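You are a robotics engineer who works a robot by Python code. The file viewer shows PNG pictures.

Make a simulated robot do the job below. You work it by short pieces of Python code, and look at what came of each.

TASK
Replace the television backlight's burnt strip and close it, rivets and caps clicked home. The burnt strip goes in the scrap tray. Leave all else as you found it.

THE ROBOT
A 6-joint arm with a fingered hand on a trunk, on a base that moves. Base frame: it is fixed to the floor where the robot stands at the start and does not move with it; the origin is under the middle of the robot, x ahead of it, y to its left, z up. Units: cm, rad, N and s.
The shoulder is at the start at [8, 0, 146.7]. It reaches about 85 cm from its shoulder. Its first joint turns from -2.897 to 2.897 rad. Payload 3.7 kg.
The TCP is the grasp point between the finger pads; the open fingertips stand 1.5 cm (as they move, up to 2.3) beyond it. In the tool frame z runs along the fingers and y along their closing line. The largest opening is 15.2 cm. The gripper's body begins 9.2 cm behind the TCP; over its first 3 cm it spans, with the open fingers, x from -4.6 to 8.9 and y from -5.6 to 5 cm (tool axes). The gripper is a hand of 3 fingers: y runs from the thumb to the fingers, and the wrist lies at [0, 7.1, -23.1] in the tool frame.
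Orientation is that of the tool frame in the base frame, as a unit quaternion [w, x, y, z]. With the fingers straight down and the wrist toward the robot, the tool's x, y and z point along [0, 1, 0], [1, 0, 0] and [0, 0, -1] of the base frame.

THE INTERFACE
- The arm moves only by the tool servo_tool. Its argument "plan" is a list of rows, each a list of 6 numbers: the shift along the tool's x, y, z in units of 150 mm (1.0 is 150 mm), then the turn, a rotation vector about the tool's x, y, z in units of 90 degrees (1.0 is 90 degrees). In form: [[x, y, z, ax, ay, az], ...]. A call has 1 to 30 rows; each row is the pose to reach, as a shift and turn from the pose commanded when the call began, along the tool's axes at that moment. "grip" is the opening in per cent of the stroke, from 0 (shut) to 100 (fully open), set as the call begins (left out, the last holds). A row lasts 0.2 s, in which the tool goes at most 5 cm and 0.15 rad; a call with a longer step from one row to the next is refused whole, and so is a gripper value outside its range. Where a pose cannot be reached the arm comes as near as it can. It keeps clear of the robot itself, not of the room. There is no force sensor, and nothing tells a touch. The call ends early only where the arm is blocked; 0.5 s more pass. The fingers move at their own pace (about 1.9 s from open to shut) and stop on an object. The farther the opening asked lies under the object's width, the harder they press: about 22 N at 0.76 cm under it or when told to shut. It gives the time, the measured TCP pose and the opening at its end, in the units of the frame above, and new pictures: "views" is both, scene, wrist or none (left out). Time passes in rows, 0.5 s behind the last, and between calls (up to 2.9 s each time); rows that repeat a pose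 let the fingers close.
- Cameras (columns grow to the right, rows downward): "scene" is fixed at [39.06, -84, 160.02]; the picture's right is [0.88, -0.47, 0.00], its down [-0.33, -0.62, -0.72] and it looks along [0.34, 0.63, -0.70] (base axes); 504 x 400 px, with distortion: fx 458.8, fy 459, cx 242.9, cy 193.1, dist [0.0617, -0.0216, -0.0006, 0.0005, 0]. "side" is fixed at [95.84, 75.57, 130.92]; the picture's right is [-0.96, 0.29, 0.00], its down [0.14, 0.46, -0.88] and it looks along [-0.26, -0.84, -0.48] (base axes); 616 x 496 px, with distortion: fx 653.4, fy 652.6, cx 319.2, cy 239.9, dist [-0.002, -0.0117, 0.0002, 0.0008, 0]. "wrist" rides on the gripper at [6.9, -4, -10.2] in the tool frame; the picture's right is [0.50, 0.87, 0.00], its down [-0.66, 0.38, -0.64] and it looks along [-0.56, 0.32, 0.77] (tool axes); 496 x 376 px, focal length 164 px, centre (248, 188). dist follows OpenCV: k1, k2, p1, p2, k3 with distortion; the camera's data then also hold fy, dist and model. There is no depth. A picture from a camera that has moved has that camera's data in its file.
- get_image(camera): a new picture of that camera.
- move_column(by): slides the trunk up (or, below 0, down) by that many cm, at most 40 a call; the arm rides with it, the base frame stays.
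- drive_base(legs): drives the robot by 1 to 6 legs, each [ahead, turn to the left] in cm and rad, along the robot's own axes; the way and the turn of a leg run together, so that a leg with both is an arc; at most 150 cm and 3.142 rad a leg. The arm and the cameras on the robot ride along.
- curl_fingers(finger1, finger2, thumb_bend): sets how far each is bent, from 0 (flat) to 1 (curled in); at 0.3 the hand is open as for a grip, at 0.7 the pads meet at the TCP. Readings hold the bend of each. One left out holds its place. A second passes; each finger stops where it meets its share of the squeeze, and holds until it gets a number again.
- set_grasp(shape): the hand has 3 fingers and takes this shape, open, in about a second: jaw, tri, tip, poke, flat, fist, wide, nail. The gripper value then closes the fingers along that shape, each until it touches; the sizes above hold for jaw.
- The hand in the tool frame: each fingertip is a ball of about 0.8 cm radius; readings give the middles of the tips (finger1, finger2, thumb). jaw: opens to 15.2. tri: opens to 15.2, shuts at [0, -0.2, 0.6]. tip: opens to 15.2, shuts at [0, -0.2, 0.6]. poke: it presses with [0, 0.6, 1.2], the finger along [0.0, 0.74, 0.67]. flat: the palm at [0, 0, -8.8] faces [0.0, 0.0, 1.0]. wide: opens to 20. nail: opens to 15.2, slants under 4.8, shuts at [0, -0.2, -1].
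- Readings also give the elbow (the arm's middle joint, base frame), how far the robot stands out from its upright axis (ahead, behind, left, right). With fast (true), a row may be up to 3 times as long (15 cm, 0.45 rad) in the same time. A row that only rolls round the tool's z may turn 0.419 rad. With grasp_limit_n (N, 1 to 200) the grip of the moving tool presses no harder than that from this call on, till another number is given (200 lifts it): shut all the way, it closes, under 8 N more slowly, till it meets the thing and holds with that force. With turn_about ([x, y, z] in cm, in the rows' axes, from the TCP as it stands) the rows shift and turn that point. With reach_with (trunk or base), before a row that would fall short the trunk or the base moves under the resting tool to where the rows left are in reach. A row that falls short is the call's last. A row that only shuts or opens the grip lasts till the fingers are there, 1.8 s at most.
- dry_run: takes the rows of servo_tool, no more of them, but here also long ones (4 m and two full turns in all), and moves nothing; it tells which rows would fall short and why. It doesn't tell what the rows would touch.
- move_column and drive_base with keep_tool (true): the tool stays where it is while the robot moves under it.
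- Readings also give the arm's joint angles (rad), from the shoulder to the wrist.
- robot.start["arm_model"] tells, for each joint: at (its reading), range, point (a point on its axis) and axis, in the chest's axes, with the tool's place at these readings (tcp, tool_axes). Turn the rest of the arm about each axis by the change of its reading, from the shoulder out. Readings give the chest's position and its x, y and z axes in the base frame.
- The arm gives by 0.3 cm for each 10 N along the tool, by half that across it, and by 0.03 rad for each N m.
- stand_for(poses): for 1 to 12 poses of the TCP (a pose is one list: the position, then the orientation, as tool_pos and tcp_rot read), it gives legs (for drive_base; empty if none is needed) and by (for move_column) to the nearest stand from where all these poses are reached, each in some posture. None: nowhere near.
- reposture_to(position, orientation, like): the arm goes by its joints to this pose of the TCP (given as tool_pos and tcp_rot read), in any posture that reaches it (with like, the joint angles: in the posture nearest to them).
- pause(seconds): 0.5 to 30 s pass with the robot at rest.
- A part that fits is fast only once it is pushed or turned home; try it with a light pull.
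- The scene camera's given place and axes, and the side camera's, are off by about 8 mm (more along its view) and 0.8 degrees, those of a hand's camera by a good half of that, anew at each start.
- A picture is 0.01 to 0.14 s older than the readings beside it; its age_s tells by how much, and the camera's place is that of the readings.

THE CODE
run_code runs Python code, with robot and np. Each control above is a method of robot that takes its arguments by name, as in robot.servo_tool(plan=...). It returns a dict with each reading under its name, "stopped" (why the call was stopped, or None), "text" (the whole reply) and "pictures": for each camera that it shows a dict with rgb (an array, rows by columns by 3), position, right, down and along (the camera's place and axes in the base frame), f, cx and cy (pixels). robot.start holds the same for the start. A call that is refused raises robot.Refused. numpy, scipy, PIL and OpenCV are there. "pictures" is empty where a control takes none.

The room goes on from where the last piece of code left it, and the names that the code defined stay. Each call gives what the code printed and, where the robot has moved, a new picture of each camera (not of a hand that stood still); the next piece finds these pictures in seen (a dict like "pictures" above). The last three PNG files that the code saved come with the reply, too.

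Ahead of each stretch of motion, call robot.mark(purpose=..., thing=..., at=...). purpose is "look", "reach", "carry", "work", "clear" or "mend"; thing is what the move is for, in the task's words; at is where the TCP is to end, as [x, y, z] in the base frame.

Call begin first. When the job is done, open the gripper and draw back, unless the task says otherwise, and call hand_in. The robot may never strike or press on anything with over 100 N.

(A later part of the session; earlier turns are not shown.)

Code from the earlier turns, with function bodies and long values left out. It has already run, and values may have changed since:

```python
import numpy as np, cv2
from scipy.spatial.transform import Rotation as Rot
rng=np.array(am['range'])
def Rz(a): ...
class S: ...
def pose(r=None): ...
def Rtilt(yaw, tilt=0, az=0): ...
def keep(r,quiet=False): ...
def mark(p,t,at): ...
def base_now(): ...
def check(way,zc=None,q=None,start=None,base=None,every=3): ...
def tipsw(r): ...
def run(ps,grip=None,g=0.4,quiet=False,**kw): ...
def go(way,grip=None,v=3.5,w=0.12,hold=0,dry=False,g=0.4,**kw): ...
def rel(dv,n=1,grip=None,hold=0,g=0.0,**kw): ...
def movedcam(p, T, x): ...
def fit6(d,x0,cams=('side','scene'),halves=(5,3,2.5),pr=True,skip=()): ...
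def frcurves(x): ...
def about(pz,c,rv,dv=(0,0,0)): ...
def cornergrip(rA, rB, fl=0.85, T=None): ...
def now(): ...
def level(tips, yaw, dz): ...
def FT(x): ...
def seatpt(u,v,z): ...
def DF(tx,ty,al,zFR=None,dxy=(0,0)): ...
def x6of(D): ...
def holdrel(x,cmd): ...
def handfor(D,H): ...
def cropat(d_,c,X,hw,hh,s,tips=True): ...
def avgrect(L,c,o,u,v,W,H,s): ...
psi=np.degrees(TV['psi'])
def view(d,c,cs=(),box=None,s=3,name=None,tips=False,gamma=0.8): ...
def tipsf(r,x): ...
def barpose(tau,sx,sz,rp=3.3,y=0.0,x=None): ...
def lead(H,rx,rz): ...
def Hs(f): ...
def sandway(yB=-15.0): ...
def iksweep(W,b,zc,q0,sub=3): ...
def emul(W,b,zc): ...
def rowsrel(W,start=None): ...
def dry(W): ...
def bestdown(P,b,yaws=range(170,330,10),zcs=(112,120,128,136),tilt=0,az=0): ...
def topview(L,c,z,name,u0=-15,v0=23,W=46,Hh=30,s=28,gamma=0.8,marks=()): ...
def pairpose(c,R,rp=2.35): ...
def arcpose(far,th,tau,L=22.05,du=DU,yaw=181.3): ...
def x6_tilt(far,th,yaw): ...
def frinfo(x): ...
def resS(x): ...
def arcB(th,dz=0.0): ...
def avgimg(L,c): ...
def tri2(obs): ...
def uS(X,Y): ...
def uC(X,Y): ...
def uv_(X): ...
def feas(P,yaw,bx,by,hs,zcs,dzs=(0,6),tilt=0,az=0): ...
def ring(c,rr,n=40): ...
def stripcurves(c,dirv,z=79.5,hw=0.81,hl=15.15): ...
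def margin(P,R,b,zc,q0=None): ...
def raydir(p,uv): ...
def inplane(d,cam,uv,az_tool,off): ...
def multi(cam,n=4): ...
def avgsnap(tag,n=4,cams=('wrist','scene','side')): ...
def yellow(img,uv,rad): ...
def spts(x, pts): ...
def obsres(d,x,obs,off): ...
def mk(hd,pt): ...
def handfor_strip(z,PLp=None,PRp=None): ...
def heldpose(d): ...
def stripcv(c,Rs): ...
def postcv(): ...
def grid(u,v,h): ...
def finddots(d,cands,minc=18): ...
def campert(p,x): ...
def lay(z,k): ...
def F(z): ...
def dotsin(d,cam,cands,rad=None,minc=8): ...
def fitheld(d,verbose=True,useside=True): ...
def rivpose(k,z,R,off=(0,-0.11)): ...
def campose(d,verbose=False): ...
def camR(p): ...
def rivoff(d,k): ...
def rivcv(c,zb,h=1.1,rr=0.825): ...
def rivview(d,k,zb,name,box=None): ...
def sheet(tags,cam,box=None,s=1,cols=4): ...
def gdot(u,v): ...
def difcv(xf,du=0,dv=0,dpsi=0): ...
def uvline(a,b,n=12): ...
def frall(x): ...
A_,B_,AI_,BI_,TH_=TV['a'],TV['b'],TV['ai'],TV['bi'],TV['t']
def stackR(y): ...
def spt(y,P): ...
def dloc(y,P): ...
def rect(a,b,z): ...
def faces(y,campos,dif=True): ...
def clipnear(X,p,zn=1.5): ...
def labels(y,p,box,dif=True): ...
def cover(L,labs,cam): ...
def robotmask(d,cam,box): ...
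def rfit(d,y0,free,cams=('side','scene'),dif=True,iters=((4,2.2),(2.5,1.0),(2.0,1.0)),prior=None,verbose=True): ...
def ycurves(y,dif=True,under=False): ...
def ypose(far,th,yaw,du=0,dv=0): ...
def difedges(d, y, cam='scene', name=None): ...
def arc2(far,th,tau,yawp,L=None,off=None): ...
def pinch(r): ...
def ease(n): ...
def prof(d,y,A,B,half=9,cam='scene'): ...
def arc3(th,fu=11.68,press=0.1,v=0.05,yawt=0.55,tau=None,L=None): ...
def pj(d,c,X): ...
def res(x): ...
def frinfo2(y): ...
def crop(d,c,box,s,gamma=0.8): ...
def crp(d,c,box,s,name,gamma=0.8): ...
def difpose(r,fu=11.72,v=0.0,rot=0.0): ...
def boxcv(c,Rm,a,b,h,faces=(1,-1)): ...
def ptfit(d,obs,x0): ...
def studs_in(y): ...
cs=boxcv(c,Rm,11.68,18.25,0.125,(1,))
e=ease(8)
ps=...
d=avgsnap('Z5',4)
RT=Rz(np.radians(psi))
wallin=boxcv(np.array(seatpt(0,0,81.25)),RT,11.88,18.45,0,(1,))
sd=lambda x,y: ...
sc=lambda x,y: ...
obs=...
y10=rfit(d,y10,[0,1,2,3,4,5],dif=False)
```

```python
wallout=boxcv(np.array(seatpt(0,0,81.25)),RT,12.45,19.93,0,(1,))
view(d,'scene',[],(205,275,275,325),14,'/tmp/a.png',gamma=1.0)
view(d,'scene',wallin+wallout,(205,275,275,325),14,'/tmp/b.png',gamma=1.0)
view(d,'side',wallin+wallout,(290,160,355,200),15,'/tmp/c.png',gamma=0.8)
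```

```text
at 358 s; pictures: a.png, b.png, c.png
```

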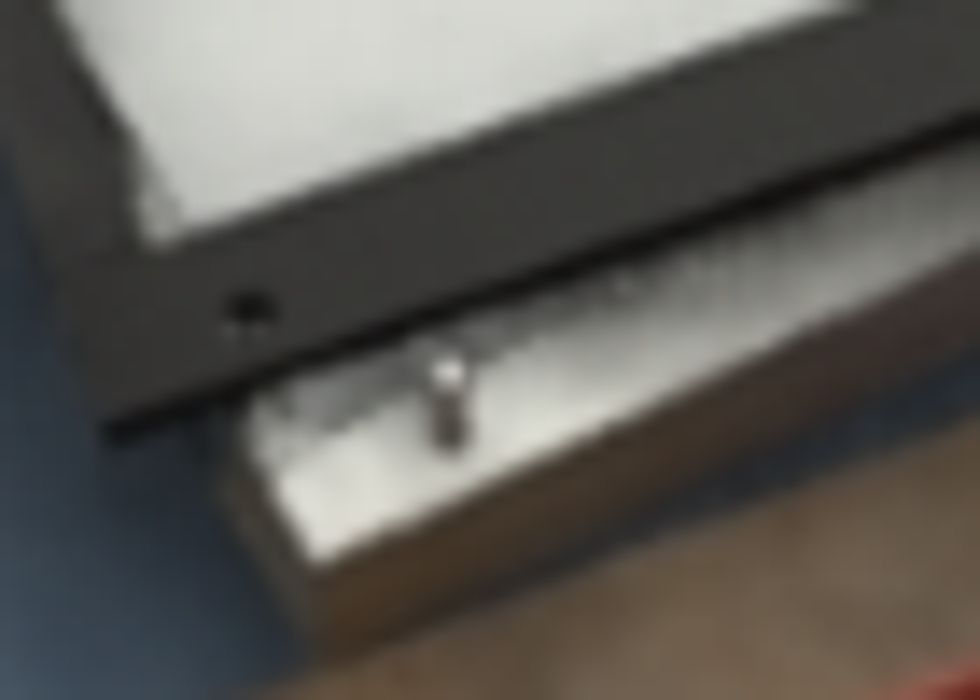

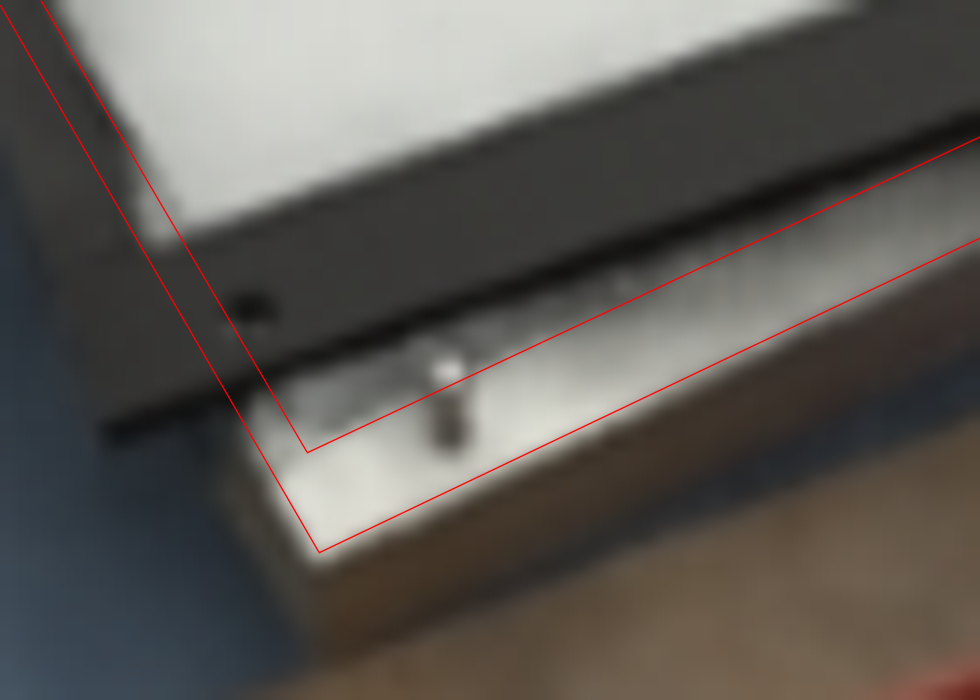

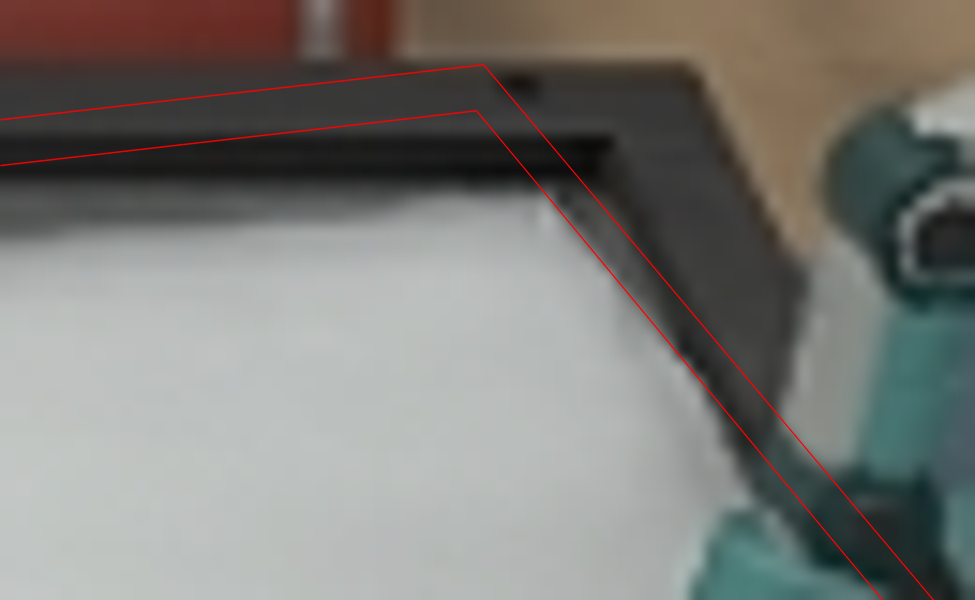

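```python
from scipy.ndimage import map_coordinates
def prof(d,c,f,ts,ss):
    im=np.asarray(d[c]['rgb'],float).mean(2); out=[]
    for s in ss:
        X=np.array([f(t,s) for t in ts]); uv=pj(d,c,X)
        out.append(map_coordinates(im,[uv[:,1],uv[:,0]],order=1).mean())
    return np.round(out).astype(int)
ss=np.arange(11.2,12.75,0.1); print(np.round(ss,1))
for c in ('side','scene'):
    print(c)
    print('near L ',prof(d,c,lambda t,s:seatpt(-s,t,81.25),np.linspace(9,15.5,40),ss))
    print('near R ',prof(d,c,lambda t,s:seatpt(-s,t,81.25),np.linspace(-14.0 if c=='side' else -14.6,-11.5 if c=='side' else -13.8,40),ss))
    print('far L  ',prof(d,c,lambda t,s:seatpt(s,t,81.25),np.linspace(7,12,40),ss))
    print('far R  ',prof(d,c,lambda t,s:seatpt(s,t,81.25),np.linspace(-17.8,-13,40) if c=='side' else np.linspace(-17.8,-16.5,40),ss))
view(d,'side',wallin+wallout,(355,205,410,275),14,'/tmp/a.png',gamma=0.9)
view(d,'side',wallin+wallout,(190,165,250,215),15,'/tmp/b.png',gamma=0.8)
```

```text
[11.2 11.3 11.4 11.5 11.6 11.7 11.8 11.9 12.  12.1 12.2 12.3 12.4 12.5 12.6 12.7]
side
near L  [165 176 180 183 185 173 133  96  92 103 110 110  97  77  64  62]
near R  [160 157 154 150 144 133 115  91  71  59  52  44  36  31  31  36]
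far L   [184 184 183 183 186 187 165 115 102 119 126 128 122  92  59  49]
far R   [ 93 102 110 115 117 114 100  81  74  79  84  85  80  67  53  49]
scene
near L  [197 199 198 194 187 180 175 174 178 183 184 180 166 144 119  98]
near R  [163 159 155 149 140 129 122 120 119 113 101  83  66  55  51  50]
far L   [220 219 218 215 209 200 188 176 167 162 158 151 139 123 105  88]
far R   [ 52  52  51  51  52  58  71  91 113 133 144 145 136 121 105  91]
at 358 s; pictures: a.png, b.png
```

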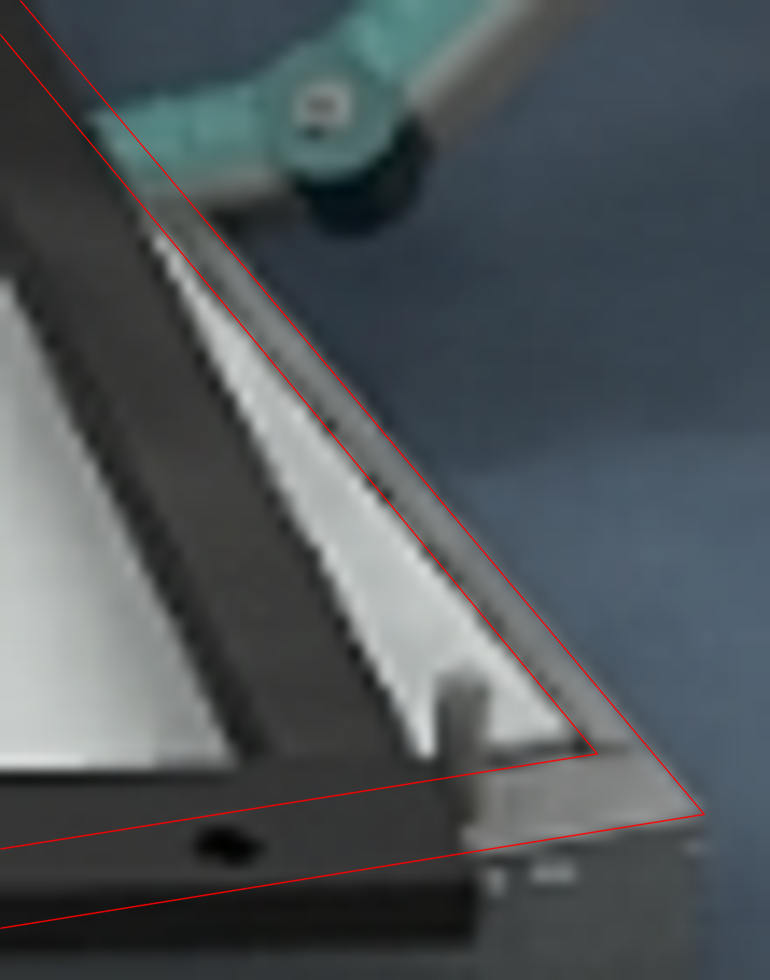

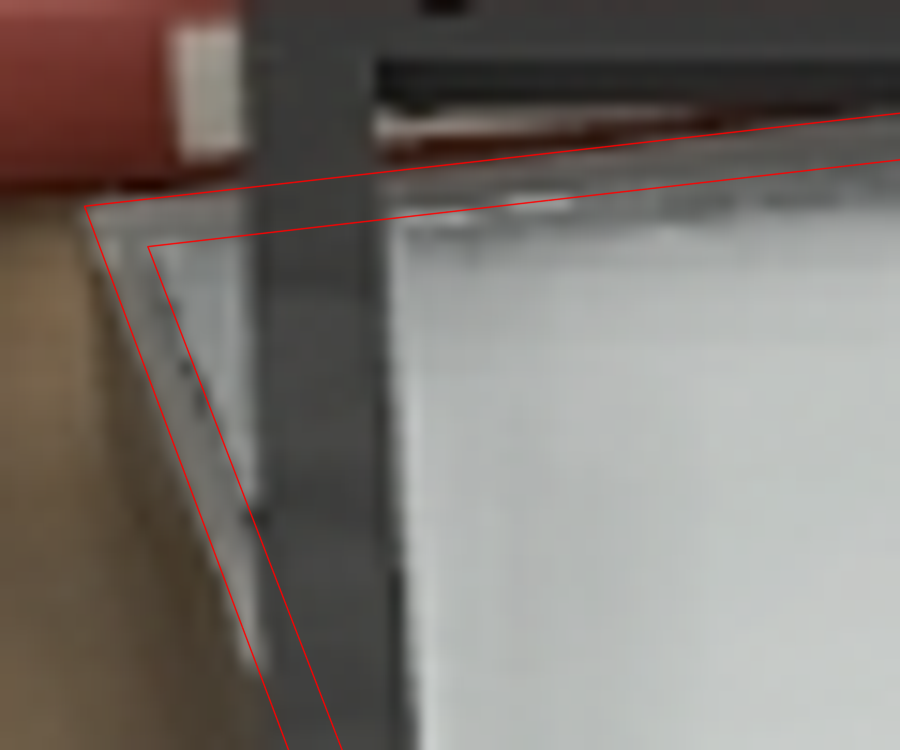

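```python
for i in (33,34,35,36,37,38,39,40,41,42,66,67,68,69,70,71,72,73,77,78,80,81,87):
    e=S.pics[i]; r=e['r']; T=np.array(tipsw(r)); U=np.array([uv_(t) for t in T])
    print(i,e['tag'],r.get('bend'),'tool',r['fingertips'],'| u,z rel outer-bottom edge: f1',np.round([U[0,0]+12.45,U[0,2]-81.25],2),'f2',np.round([U[1,0]+12.45,U[1,2]-81.25],2),'th',np.round([U[2,0]+12.45,U[2,2]-81.25],2))
crp(S.pics[41],'side',(300,120,440,270),7,'/tmp/a.png',0.7)
crp(S.pics[68],'side',(300,120,440,270),7,'/tmp/b.png',0.7)
crp(S.pics[72],'side',(300,120,440,270),7,'/tmp/c.png',0.7)
```

```text
33 atBar [0.64, 0.63, 0.49] tool [[2.45, 1.52, -0.94], [-2.62, 1.45, -1.04], [0.0, -2.97, -0.97]] | u,z rel outer-bottom edge: f1 [-1.35  1.31] f2 [-1.28  1.4 ] th [3.14 1.33]
34 gripBar [0.74, 0.71, 0.55] tool [[0.77, 0.56, -0.98], [-1.47, 0.81, -0.87], [-0.08, -2.1, -0.96]] | u,z rel outer-bottom edge: f1 [-0.4   1.37] f2 [-0.65  1.26] th [2.26 1.35]
35 liftBar1 [0.82, 0.73, 0.62] tool [[-0.41, -0.19, -1.79], [-0.95, 0.49, -0.57], [0.03, -1.12, -0.77]] | u,z rel outer-bottom edge: f1 [0.26 3.16] f2 [-0.42  1.94] th [1.19 2.14]
36 atBar2 [0.57, 0.56, 0.56] tool [[2.9, 1.72, 0.63], [-2.89, 1.71, 0.61], [-0.05, -3.47, 0.59]] | u,z rel outer-bottom edge: f1 [-1.39 -0.37] f2 [-1.39 -0.33] th [3.47 1.45]
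37 gripBar2 [0.67, 0.67, 0.63] tool [[1.13, 0.59, 0.78], [-1.2, 0.71, 0.58], [0.01, -2.15, 0.62]] | u,z rel outer-bottom edge: f1 [-0.43 -0.3 ] f2 [-0.61 -0.14] th [2.1  0.77]
38 liftBar2 [0.72, 0.72, 0.64] tool [[0.46, 0.26, 0.41], [-0.61, 0.28, 0.3], [0.03, -1.82, 0.52]] | u,z rel outer-bottom edge: f1 [0.08 1.22] f2 [0.03 1.31] th [2.08 1.81]
39 reseat [0.6, 0.6, 0.61] tool [[2.4, 1.39, 0.53], [-2.27, 1.27, 0.66], [0.05, -2.58, 0.66]] | u,z rel outer-bottom edge: f1 [-0.91 -0.09] f2 [-0.75 -0.16] th [2.87 1.15]
40 gripBar3 [0.6, 0.6, 0.68] tool [[2.38, 1.34, 0.59], [-2.37, 1.43, 0.61], [-0.04, -1.44, 0.66]] | u,z rel outer-bottom edge: f1 [-0.76  0.13] f2 [-0.86  0.1 ] th [1.93 0.81]
41 liftBar3 [0.6, 0.6, 0.68] tool [[2.38, 1.34, 0.59], [-2.34, 1.4, 0.64], [-0.01, -1.47, 0.73]] | u,z rel outer-bottom edge: f1 [-0.65  0.93] f2 [-0.7   0.86] th [2.1  1.51]
42 pitch1 [0.6, 0.6, 0.68] tool [[2.38, 1.34, 0.59], [-2.34, 1.4, 0.64], [0.06, -1.44, 0.69]] | u,z rel outer-bottom edge: f1 [-0.67  0.95] f2 [-0.71  0.9 ] th [1.96 1.86]
66 atB [0.55, 0.55, 0.55] tool [[3.17, 1.86, 0.62], [-3.17, 1.78, 0.63], [0.0, -3.68, 0.64]] | u,z rel outer-bottom edge: f1 [-0.85 -0.18] f2 [-0.75 -0.15] th [4.44 1.51]
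67 gripB [0.54, 0.54, 0.7] tool [[3.2, 1.86, 0.65], [-3.29, 1.88, 0.71], [0.03, -0.86, 0.53]] | u,z rel outer-bottom edge: f1 [-0.74  0.18] f2 [-0.71  0.11] th [1.82 1.15]
68 B1 [0.55, 0.54, 0.7] tool [[3.2, 1.86, 0.65], [-3.29, 1.88, 0.71], [0.05, -0.07, 0.37]] | u,z rel outer-bottom edge: f1 [-0.66  1.04] f2 [-0.65  1.16] th [1.11 1.96]
69 atB2 [0.55, 0.55, 0.55] tool [[3.18, 1.81, 0.55], [-3.16, 1.9, 0.55], [0.01, -3.75, 0.57]] | u,z rel outer-bottom edge: f1 [-0.34 -0.63] f2 [-0.38 -0.71] th [2.81 3.95]
70 gripB2 [0.54, 0.54, 0.79] tool [[3.41, 1.98, 0.65], [-3.39, 2.02, 0.69], [-0.03, -0.1, 0.25]] | u,z rel outer-bottom edge: f1 [ 0.02 -0.73] f2 [ 0.02 -0.77] th [0.69 1.28]
71 B2 [0.54, 0.53, 0.75] tool [[3.29, 1.93, 0.66], [-3.39, 2.02, 0.69], [0.03, -0.17, 0.24]] | u,z rel outer-bottom edge: f1 [-0.05 -0.14] f2 [-0.07 -0.03] th [0.64 1.99]
72 B3 [0.55, 0.53, 0.75] tool [[3.19, 1.8, 0.63], [-3.55, 2.09, 0.72], [0.05, 0.04, 0.13]] | u,z rel outer-bottom edge: f1 [0.04 0.98] f2 [-0.01  1.18] th [0.5  2.98]
73 B4 [0.54, 0.52, 0.75] tool [[3.19, 1.8, 0.63], [-3.55, 2.09, 0.72], [0.01, 0.1, 0.17]] | u,z rel outer-bottom edge: f1 [0.12 2.29] f2 [0.05 2.8 ] th [0.65 4.33]
77 B8 [0.54, 0.53, 0.75] tool [[3.33, 1.87, 0.75], [-3.5, 2.01, 0.72], [0.01, 0.0, 0.12]] | u,z rel outer-bottom edge: f1 [-0.96  0.93] f2 [-1.22  0.85] th [-0.75  2.9 ]
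78 relB [0.56, 0.56, 0.5] tool [[2.95, 1.74, 0.63], [-3.06, 1.86, 0.56], [0.04, -4.62, 0.51]] | u,z rel outer-bottom edge: f1 [-4.83  0.74] f2 [-5.08  0.69] th [-2.08  6.46]
80 preS [0.62, 0.62, 0.46] tool [[2.04, 1.25, 0.66], [-2.14, 1.21, 0.64], [0.01, -5.34, 0.61]] | u,z rel outer-bottom edge: f1 [-2.27 -0.79] f2 [-2.31 -0.73] th [0.94 4.96]
81 gripS [0.6, 0.59, 0.75] tool [[2.38, 1.4, 0.73], [-2.43, 1.4, 0.84], [-0.01, 0.15, 0.05]] | u,z rel outer-bottom edge: f1 [ 1.51 -0.75] f2 [ 1.54 -0.8 ] th [1.49 0.67]
87 Sdown [0.62, 0.62, 0.47] tool [[1.97, 1.07, 0.61], [-2.11, 1.22, 0.68], [0.0, -5.32, 0.68]] | u,z rel outer-bottom edge: f1 [-28.7   -4.31] f2 [-28.79  -4.49] th [-25.48   1.18]
at 358 s; pictures: a.png, b.png, c.png
```

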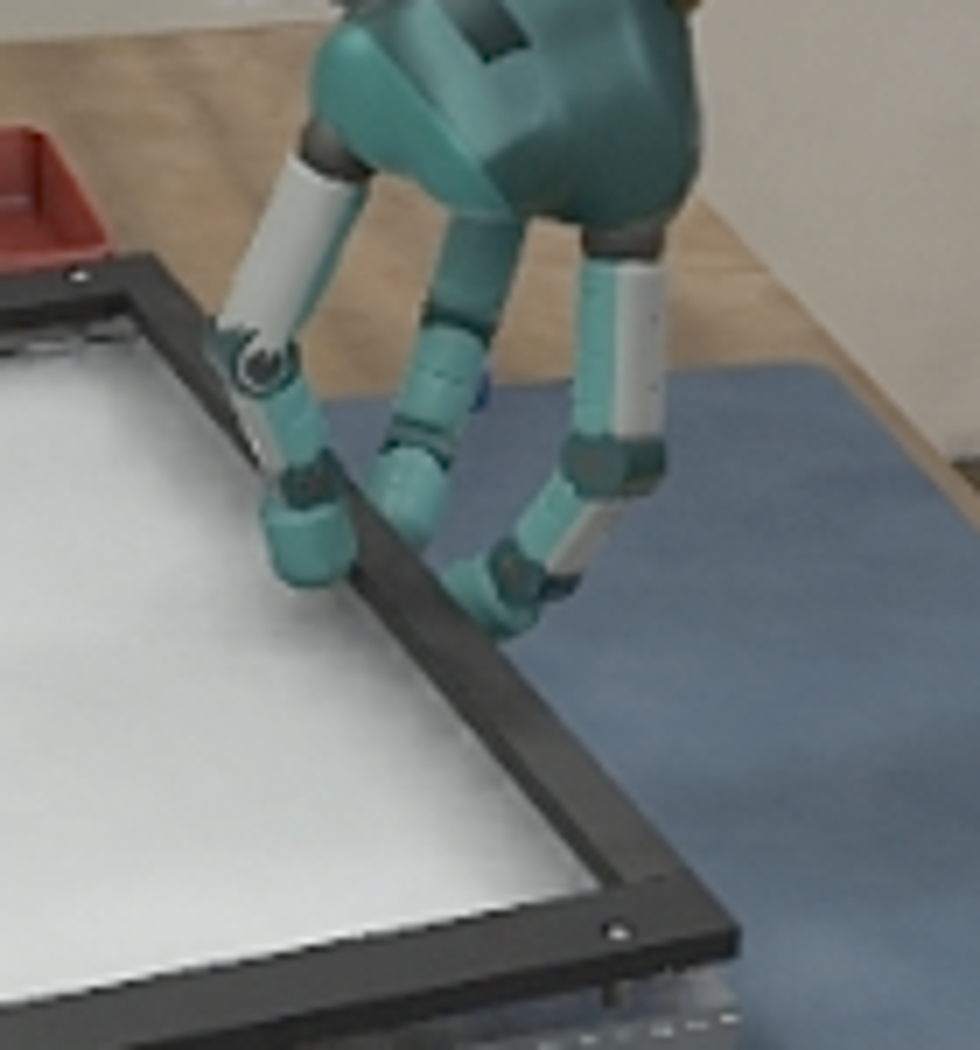

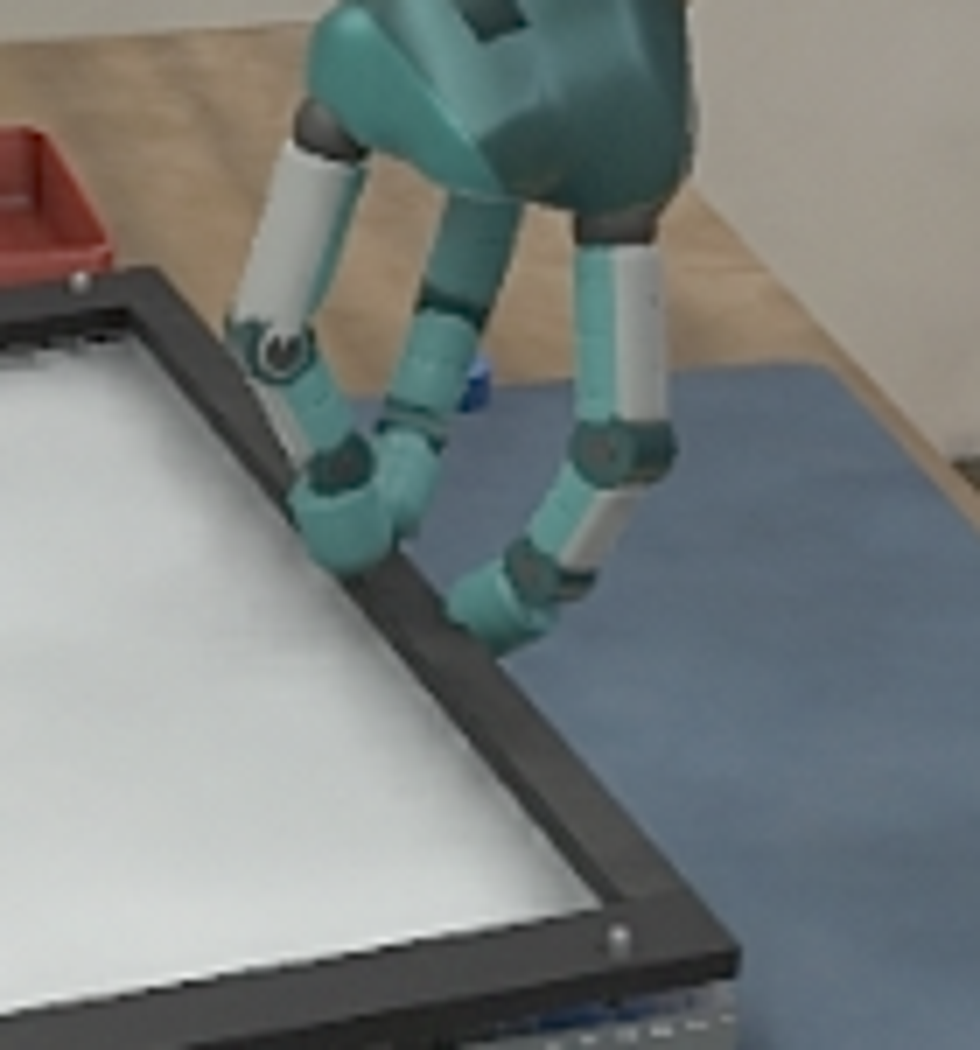

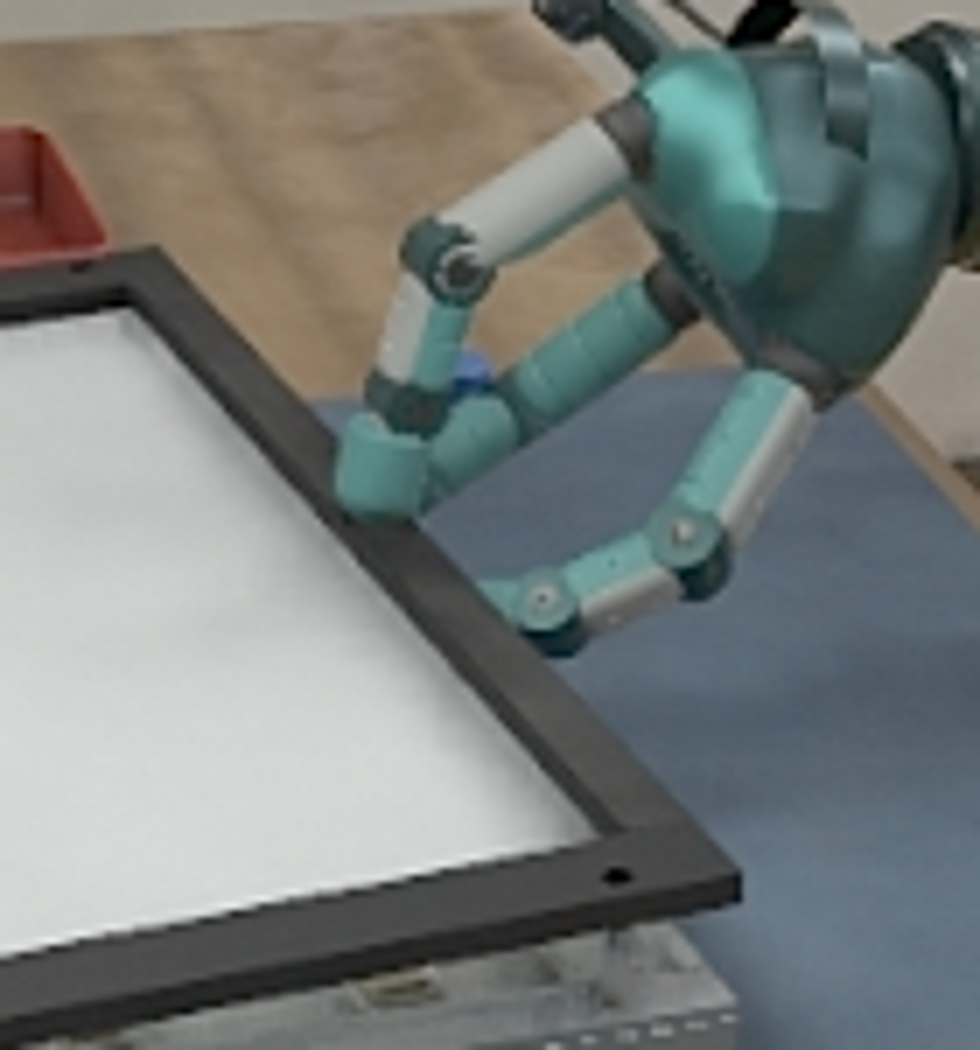

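```python
P,R=pose()
tgt=np.array([55.6,-20.75,81.15])
mark('clear','diffuser',tgt)
keep(robot.curl_fingers(finger1=0.64,finger2=0.64,thumb_bend=0.5))
p0,R0=S.cmd; print(p0)
ps=[(p0+np.array([-0.35,0,-0.22]),R0),(p0+np.array([-1.3,0,-0.28]),R0),(p0+np.array([-3.0,-0.02,-0.28]),R0),(p0+np.array([-4.8,-0.03,-0.2]),R0),(p0+np.array([-6.0,-0.1,0.1]),R0)]
run(ps,g=0.6)
d=avgsnap('Z6',4); dZ6=d
y11=rfit(d,y10,[0,1,2,3,4,5],dif=False)
print(studs_in(y11))
crp(d,'side',(185,130,450,320),4,'/tmp/a.png',0.7)
```

```text
t 359.3 pos [ 61.54 -20.63  81.16] yaw 179.9 z [0.866, 0.004, -0.5] gap 3.33 stopped None
   q [0.07, 0.335, 0.0, 0.764, 2.309, -0.881, 0.737] tips [[1.48, 0.92, 0.69], [-1.72, 0.98, 0.6], [-0.01, -3.69, 0.34]] bend [0.65, 0.64, 0.51] base [1.56, 4.65, -0.543] chest [1.68, 4.19, 132.72] elbow [20.59, -8.25, 101.56]
[ 61.625 -20.542  81.344]
t 360.8 pos [ 55.55 -20.78  81.5 ] yaw 180.2 z [0.866, 0.006, -0.5] gap 4.28 stopped None
   q [0.183, 0.143, 0.0, 1.066, 2.138, -0.895, 0.929] tips [[1.75, 0.99, 0.58], [-1.72, 0.98, 0.6], [0.02, -4.61, 0.54]] bend [0.64, 0.64, 0.5] base [1.56, 4.65, -0.543] chest [1.67, 4.22, 132.72] elbow [14.76, -5.38, 99.51]
y [ 72.15 -19.71  82.22  -7.53  -4.41   0.61   0.     0.     0.  ] rms 13.4 sd [0.   0.01 0.   0.02 0.03 0.02]
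 frame corners (u,v,z) {'FL': [15.77, 18.86, 83.39], 'NL': [-8.82, 22.28, 81.47], 'NR': [-14.27, -17.2, 81.05], 'FR': [10.31, -20.62, 82.96]}
{'FL': array([ 6.64, 19.42, -0.03]), 'NL': array([-13.17,  16.68,  -1.58]), 'NR': array([ -7.9 , -21.28,  -1.58]), 'FR': array([ 11.91, -18.53,  -0.03])}
at 361 s; pictures: scene, wrist, side, a.png
```

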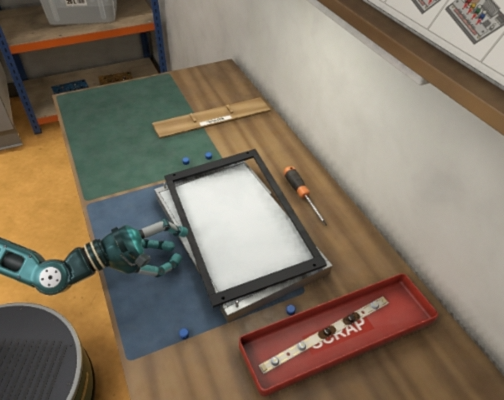

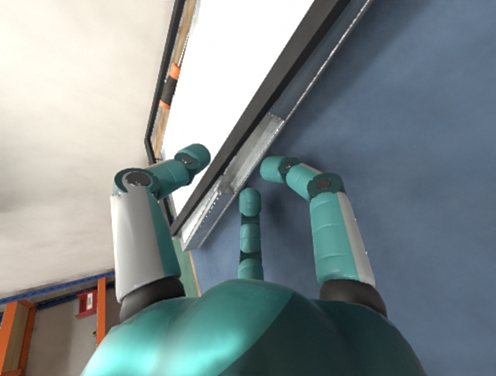

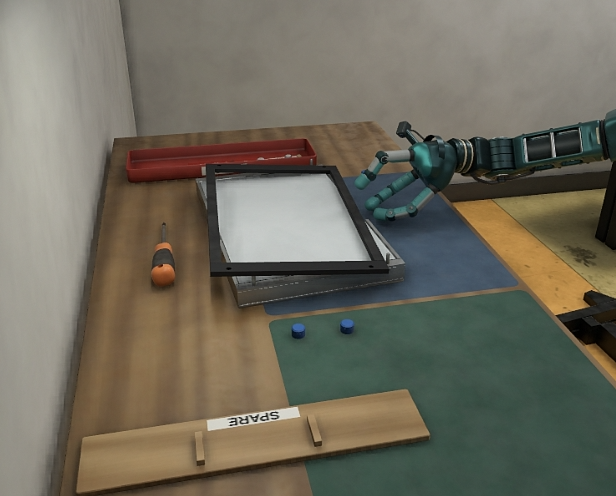

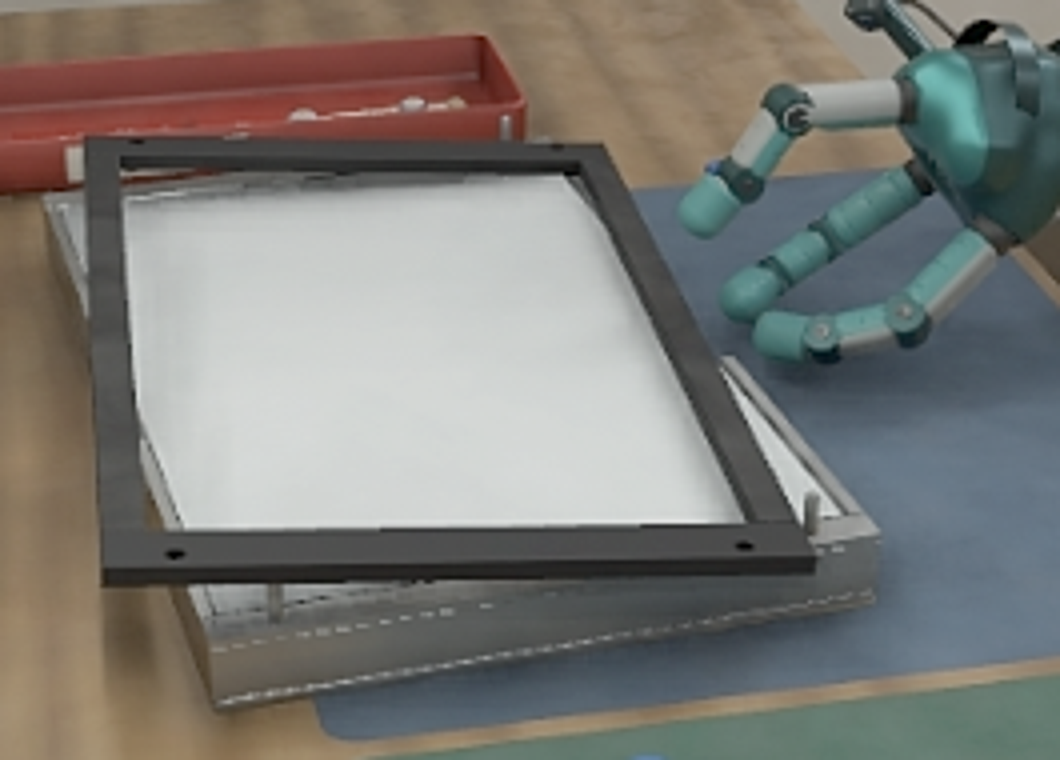

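```python
sh=[(e['r']['time_s'],e['r'].get('shape')) for e in S.pics if 'r' in e]
last=None
for t,s_ in sh:
    if s_!=last: print(t,s_); last=s_
FT=np.array([0,1.48,0.6])   # mid of the two finger tips at bend 0.59
YG=-16.7
def gpose(y,dx=0.1,dz=-0.88,tau=60):
    Rf=stackR(y); E=spt(y,[[-A_,YG,0]])[0]
    yaw=y[3]; h=np.array([np.cos(np.radians(yaw)),np.sin(np.radians(yaw)),0])
    R=Rtilt(180+yaw,tau,yaw)
    R=Rot.from_rotvec(h*np.radians(y[5])).as_matrix()@R
    F=E+h*dx+np.array([0,0,dz])
    return F-R@FT,R
pg,Rg=gpose(y11); print(pg,Rg)
pre,_=gpose(y11,dx=-2.0,dz=-0.95)
p0,R0=S.cmd
way=[(np.array([55.0,-27.0,81.9]),Rtilt(176,60,-4)),(pre,Rg),(pg,Rg)]
print(check(way,every=2))
for s_ in (1,-1):
    print(np.round(uv_(pg+Rg@np.array([s_*2.55,1.48,0.6])),2))
yN=np.r_[seatpt(0,0,83.1),psi,0.7,0,0,0,0]
print(gpose(yN), margin(*gpose(yN),base_now(),132.7))
yN2=np.r_[seatpt(0,0,82.0),psi,3.5,0,0,0,0]
print(margin(*gpose(yN2),base_now(),132.7))
```

```text
0.0 jaw
64.2 nail
85.9 jaw
93.7 fingers
100.7 jaw
110.7 fingers
128.6 jaw
147.2 fingers
211.3 nail
239.1 jaw
244.2 fingers
256.6 nail
334.9 fingers
[ 57.99  -34.697  81.784] [[-0.131 -0.494  0.859]
 [-0.991  0.075 -0.108]
 [-0.011 -0.866 -0.5  ]]
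0 [ 55.466 -21.734  81.561] 180 [ 0.204  0.155  1.053  2.135 -0.905  0.933] err 0.00 elbow [14.923 -5.834 99.546]
2 [ 55.027 -27.22   81.894] 176 [ 0.295  0.242  0.942  2.131 -0.938  0.922] err 0.00 elbow [ 16.26   -8.51  100.428]
4 [ 55.726 -32.935  81.751] 172 [ 0.361  0.439  0.606  2.195 -1.028  0.802] err 0.00 elbow [ 19.462 -13.795 103.323]
5 [ 57.039 -34.572  81.752] 171 [ 0.354  0.624  0.236  2.289 -1.128  0.628] err 0.19 elbow [ 22.74  -17.719 107.079]
6 [ 57.99  -34.697  81.784] 171 [ 0.336  0.634  0.236  2.302 -1.105  0.624] err 0.57 elbow [ 23.221 -17.645 107.301]
[ 0.336  0.634  0.     0.236  2.302 -1.105  0.624]
[-14.08 -16.54  80.17]
[-13.38 -11.49  80.23]
Traceback (most recent call last):
  File "code232", line 22, in <module>
    print(gpose(yN), margin(*gpose(yN),base_now(),132.7))
                     ~~~~~~^^^^^^^^^^^^^^^^^^^^^^^^^^^^^
  File "code134", line 5, in margin
    q,e=ikw(np.array(P,float),R,b,zc,q)
        ~~~^^^^^^^^^^^^^^^^^^^^^^^^^^^^
  File "code4", line 5, in ikw
    Rb=Rz(base[2]); return ik(Rb.T@(np.array(P)-[base[0],base[1],zc]),Rb.T@R,qs)
          ~~~~^^^
IndexError: tuple index out of range
at 361 s; pictures: none, as the robot has not moved
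```

```python
print(rng)
b=S.r['robot x, y, heading']
for zc in (128,125,123):
    print('zc',zc)
    check(way+[gpose(yN),gpose(yN2)],zc=zc,every=3)
```

```text
[[-2.862  2.862]
 [-1.152  2.164]
 [ 0.     0.   ]
 [ 0.035  2.566]
 [-2.862  2.862]
 [-2.007  0.96 ]
 [-3.002  3.002]]
zc 128
Traceback (most recent call last):
  File "code233", line 5, in <module>
    check(way+[gpose(yN),gpose(yN2)],zc=zc,every=3)
                               ^^^
NameError: name 'yN2' is not defined
at 361 s; pictures: none, as the robot has not moved
```

```python
yN2=np.r_[seatpt(0,0,82.0),psi,3.5,0,0,0,0]
for zc in (128,125,123):
    print('zc',zc)
    check(way+[gpose(yN),gpose(yN2)],zc=zc,every=3)
```

```text
zc 128
0 [ 55.458 -21.819  81.567] 179 [ 0.205  0.092  1.329  1.969 -0.806  1.184] err 0.00 elbow [13.373 -4.413 94.344]
3 [ 55.477 -30.899  81.802] 174 [ 0.339  0.26   1.108  1.994 -0.861  1.141] err 0.00 elbow [16.249 -9.293 95.924]
6 [ 59.205 -36.967  83.657] 179 [ 0.392  0.635  0.529  2.037 -1.073  0.987] err 0.00 elbow [ 22.238 -18.473 102.621]
7 [ 59.42  -37.326  83.462] 180 [ 0.398  0.769  0.236  2.088 -1.167  0.84 ] err 0.06 elbow [ 23.992 -21.119 105.916]
zc 125
0 [ 55.458 -21.819  81.567] 179 [ 0.205  0.071  1.472  1.854 -0.765  1.346] err 0.00 elbow [12.855 -3.932 91.213]
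3 [ 55.477 -30.899  81.802] 174 [ 0.339  0.231  1.267  1.884 -0.814  1.306] err 0.00 elbow [15.66  -8.577 92.588]
6 [ 59.205 -36.967  83.657] 179 [ 0.392  0.549  0.821  1.924 -0.99   1.206] err 0.00 elbow [ 20.877 -16.63   97.714]
7 [ 59.42  -37.326  83.462] 180 [ 0.398  0.593  0.73   1.939 -1.03   1.164] err 0.00 elbow [ 21.473 -17.675  98.667]
zc 123
0 [ 55.458 -21.819  81.567] 179 [ 0.205  0.063  1.557  1.774 -0.746  1.456] err 0.00 elbow [12.671 -3.761 89.17 ]
3 [ 55.477 -30.899  81.802] 174 [ 0.339  0.22   1.36   1.808 -0.792  1.415] err 0.00 elbow [15.436 -8.305 90.468]
6 [ 59.205 -36.967  83.657] 179 [ 0.392  0.522  0.949  1.859 -0.959  1.322] err 0.00 elbow [ 20.435 -16.032  95.163]
7 [ 59.42  -37.326  83.462] 180 [ 0.398  0.558  0.875  1.875 -0.994  1.286] err 0.00 elbow [ 20.927 -16.926  95.921]
at 361 s; pictures: none, as the robot has not moved
```

```python
pg,Rg=gpose(y11,dx=0.05,dz=-0.88)
mark('mend','frame',pg)
keep(robot.move_column(by=-9.7,keep_tool=True)); S.cmd=pose()
keep(robot.curl_fingers(finger1=0.59,finger2=0.59,thumb_bend=0.56))
pre,_=gpose(y11,dx=-1.8,dz=-1.08)
pre2,_=gpose(y11,dx=-0.3,dz=-1.05)
way=[(np.array([55.0,-28.0,81.7]),Rtilt(175.5,60,-4.5)),(pre,Rg),(pre2,Rg),(pg,Rg)]
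go(way,v=2.2,g=0.6)
d=avgsnap('Z7',3); dZ7=d
y12=rfit(d,y11,[0,1,2,3,4,5],dif=False)
print('tips in frame',(np.array(tipsw(S.r))-y12[:3])@stackR(y12)+[A_,0,0])
view(d,'scene',[],(150,240,270,330),8,'/tmp/a.png',tips=True)
view(d,'side',[],(300,110,420,220),8,'/tmp/b.png',tips=True)
```

```text
t 362.9 pos [ 55.56 -20.78  81.53] yaw 180.2 z [0.866, 0.006, -0.5] gap 4.32 stopped None
   q [0.183, 0.052, 0.0, 1.569, 1.772, -0.737, 1.457] tips [[1.75, 0.99, 0.58], [-1.72, 0.98, 0.6], [0.02, -4.61, 0.54]] bend [0.64, 0.64, 0.5] base [1.56, 4.65, -0.543] chest [1.65, 4.4, 122.92] elbow [12.67, -3.3, 88.94]
t 363.7 pos [ 55.57 -20.78  81.51] yaw 180.2 z [0.866, 0.006, -0.5] gap 4.04 stopped None
   q [0.183, 0.052, 0.0, 1.567, 1.775, -0.737, 1.454] tips [[2.55, 1.37, 0.59], [-2.49, 1.46, 0.56], [-0.02, -3.45, 0.57]] bend [0.59, 0.59, 0.56] base [1.56, 4.65, -0.543] chest [1.65, 4.4, 122.92] elbow [12.67, -3.3, 88.94]
t 366.0 pos [ 57.93 -34.8   81.67] yaw 172.0 z [0.856, -0.102, -0.506] gap 4.02 stopped None
   q [0.342, 0.36, 0.0, 1.15, 1.868, -0.791, 1.323] tips [[2.43, 1.52, 0.6], [-2.64, 1.51, 0.59], [-0.02, -3.45, 0.57]] bend [0.59, 0.59, 0.56] base [1.55, 4.66, -0.543] chest [1.44, 4.38, 123.06] elbow [18.23, -11.96, 92.64]
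y [ 72.15 -19.72  82.22  -7.51  -4.42   0.58   0.     0.     0.  ] rms 13.5 sd [0.01 0.01 0.   0.02 0.03 0.02]
 frame corners (u,v,z) {'FL': [15.76, 18.85, 83.38], 'NL': [-8.82, 22.27, 81.47], 'NR': [-14.27, -17.21, 81.06], 'FR': [10.31, -20.63, 82.98]}
tips in frame [[ -0.042 -19.241  -1.037]
 [ -0.079 -14.171  -1.026]
 [  2.755 -16.769   3.059]]
at 366 s; pictures: scene, wrist, side, a.png, b.png
```

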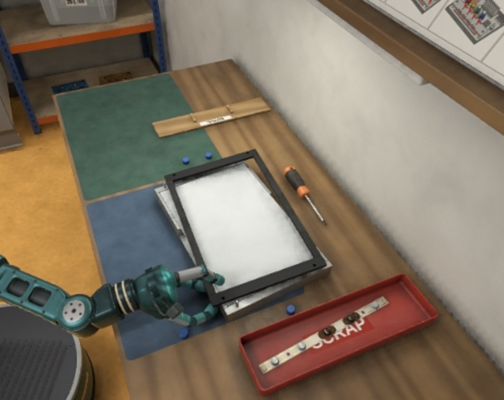

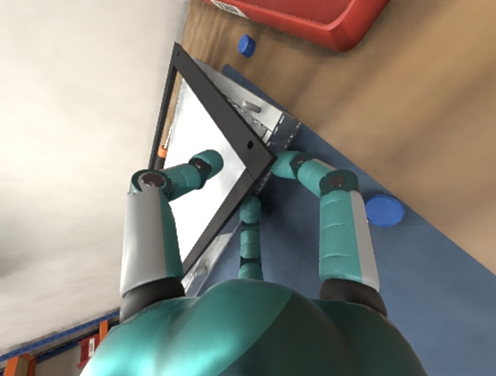

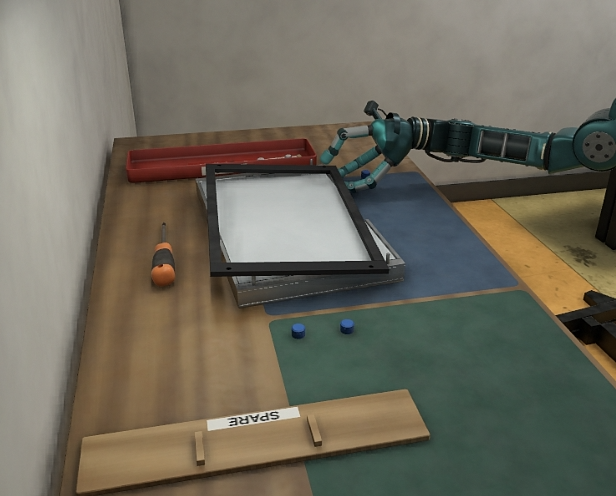

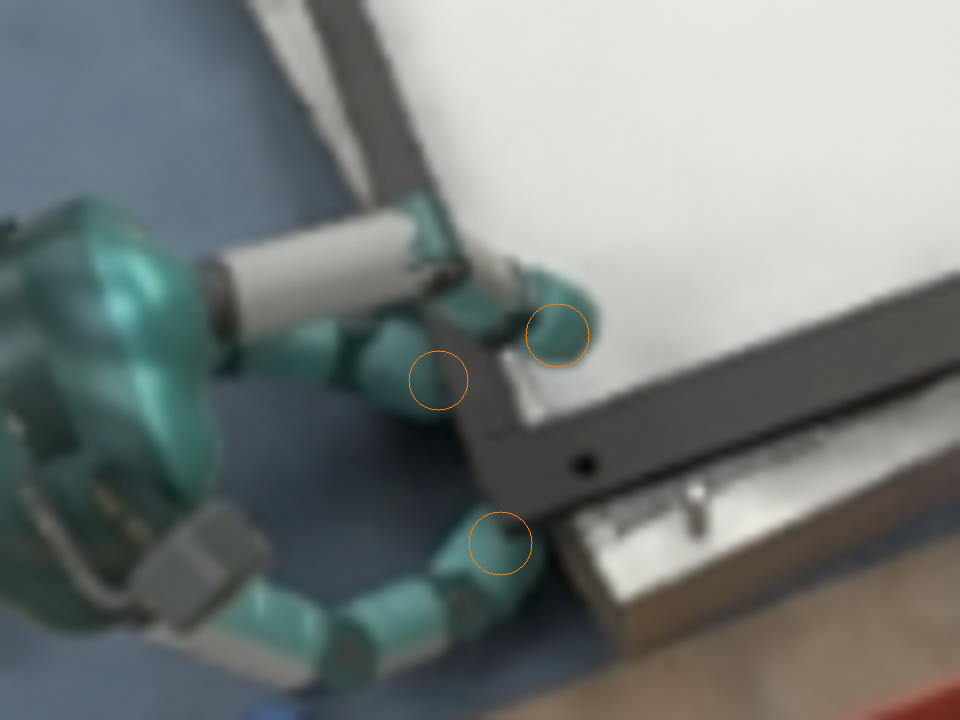

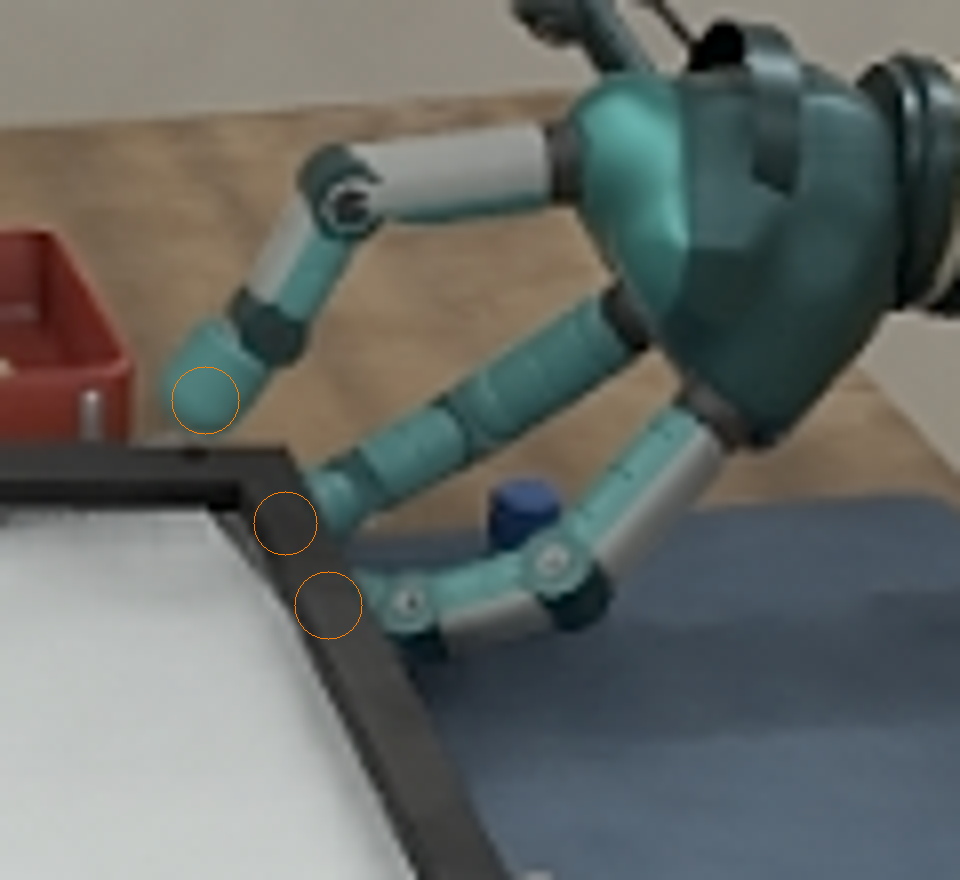

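```python
p0,R0=S.cmd
mark('mend','frame',p0+np.array([0,0,0.45]))
rel([0.0,0,0.45],n=2)
keep(robot.curl_fingers(thumb_bend=0.70))
d=avgsnap('Z8',3); dZ8=d
y13=rfit(d,y12,[0,1,2,3,4,5],dif=False)
print(studs_in(y13))
print('tips in frame',(np.array(tipsw(S.r))-y13[:3])@stackR(y13)+[A_,0,0])
view(d,'scene',[],(150,240,270,330),8,'/tmp/a.png',tips=True)
view(d,'wrist',[],(150,110,380,270),4,'/tmp/b.png',tips=True)
```

```text
t 366.9 pos [ 57.78 -34.69  81.97] yaw 172.3 z [0.854, -0.102, -0.51] gap 4.03 stopped None
   q [0.344, 0.358, 0.0, 1.171, 1.843, -0.787, 1.351] tips [[2.43, 1.52, 0.6], [-2.65, 1.51, 0.68], [-0.02, -3.45, 0.57]] bend [0.59, 0.59, 0.56] base [1.56, 4.65, -0.543] chest [1.46, 4.37, 123.06] elbow [17.91, -11.6, 92.3]
t 368.2 pos [ 57.73 -34.7   82.03] yaw 172.3 z [0.856, -0.106, -0.507] gap 2.1 stopped None
   q [0.344, 0.358, 0.0, 1.173, 1.847, -0.789, 1.349] tips [[2.6, 1.47, 0.62], [-2.65, 1.51, 0.68], [0.06, -1.02, 0.75]] bend [0.58, 0.59, 0.7] base [1.56, 4.65, -0.543] chest [1.44, 4.37, 123.07] elbow [17.91, -11.6, 92.3]
y [ 72.   -19.75  82.24  -7.61  -4.23   0.62   0.     0.     0.  ] rms 14.1 sd [0.01 0.01 0.   0.02 0.03 0.02]
 frame corners (u,v,z) {'FL': [15.65, 18.79, 83.37], 'NL': [-8.94, 22.25, 81.54], 'NR': [-14.45, -17.22, 81.1], 'FR': [10.13, -20.68, 82.94]}
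{'FL': array([ 6.76, 19.5 , -0.02]), 'NL': array([-13.05,  16.72,  -1.51]), 'NR': array([ -7.73, -21.22,  -1.53]), 'FR': array([ 12.08, -18.45,  -0.04])}
tips in frame [[ -0.01  -19.307  -0.676]
 [ -0.018 -14.057  -0.77 ]
 [  1.497 -16.747   1.284]]
at 368 s; pictures: scene, wrist, side, a.png, b.png
```

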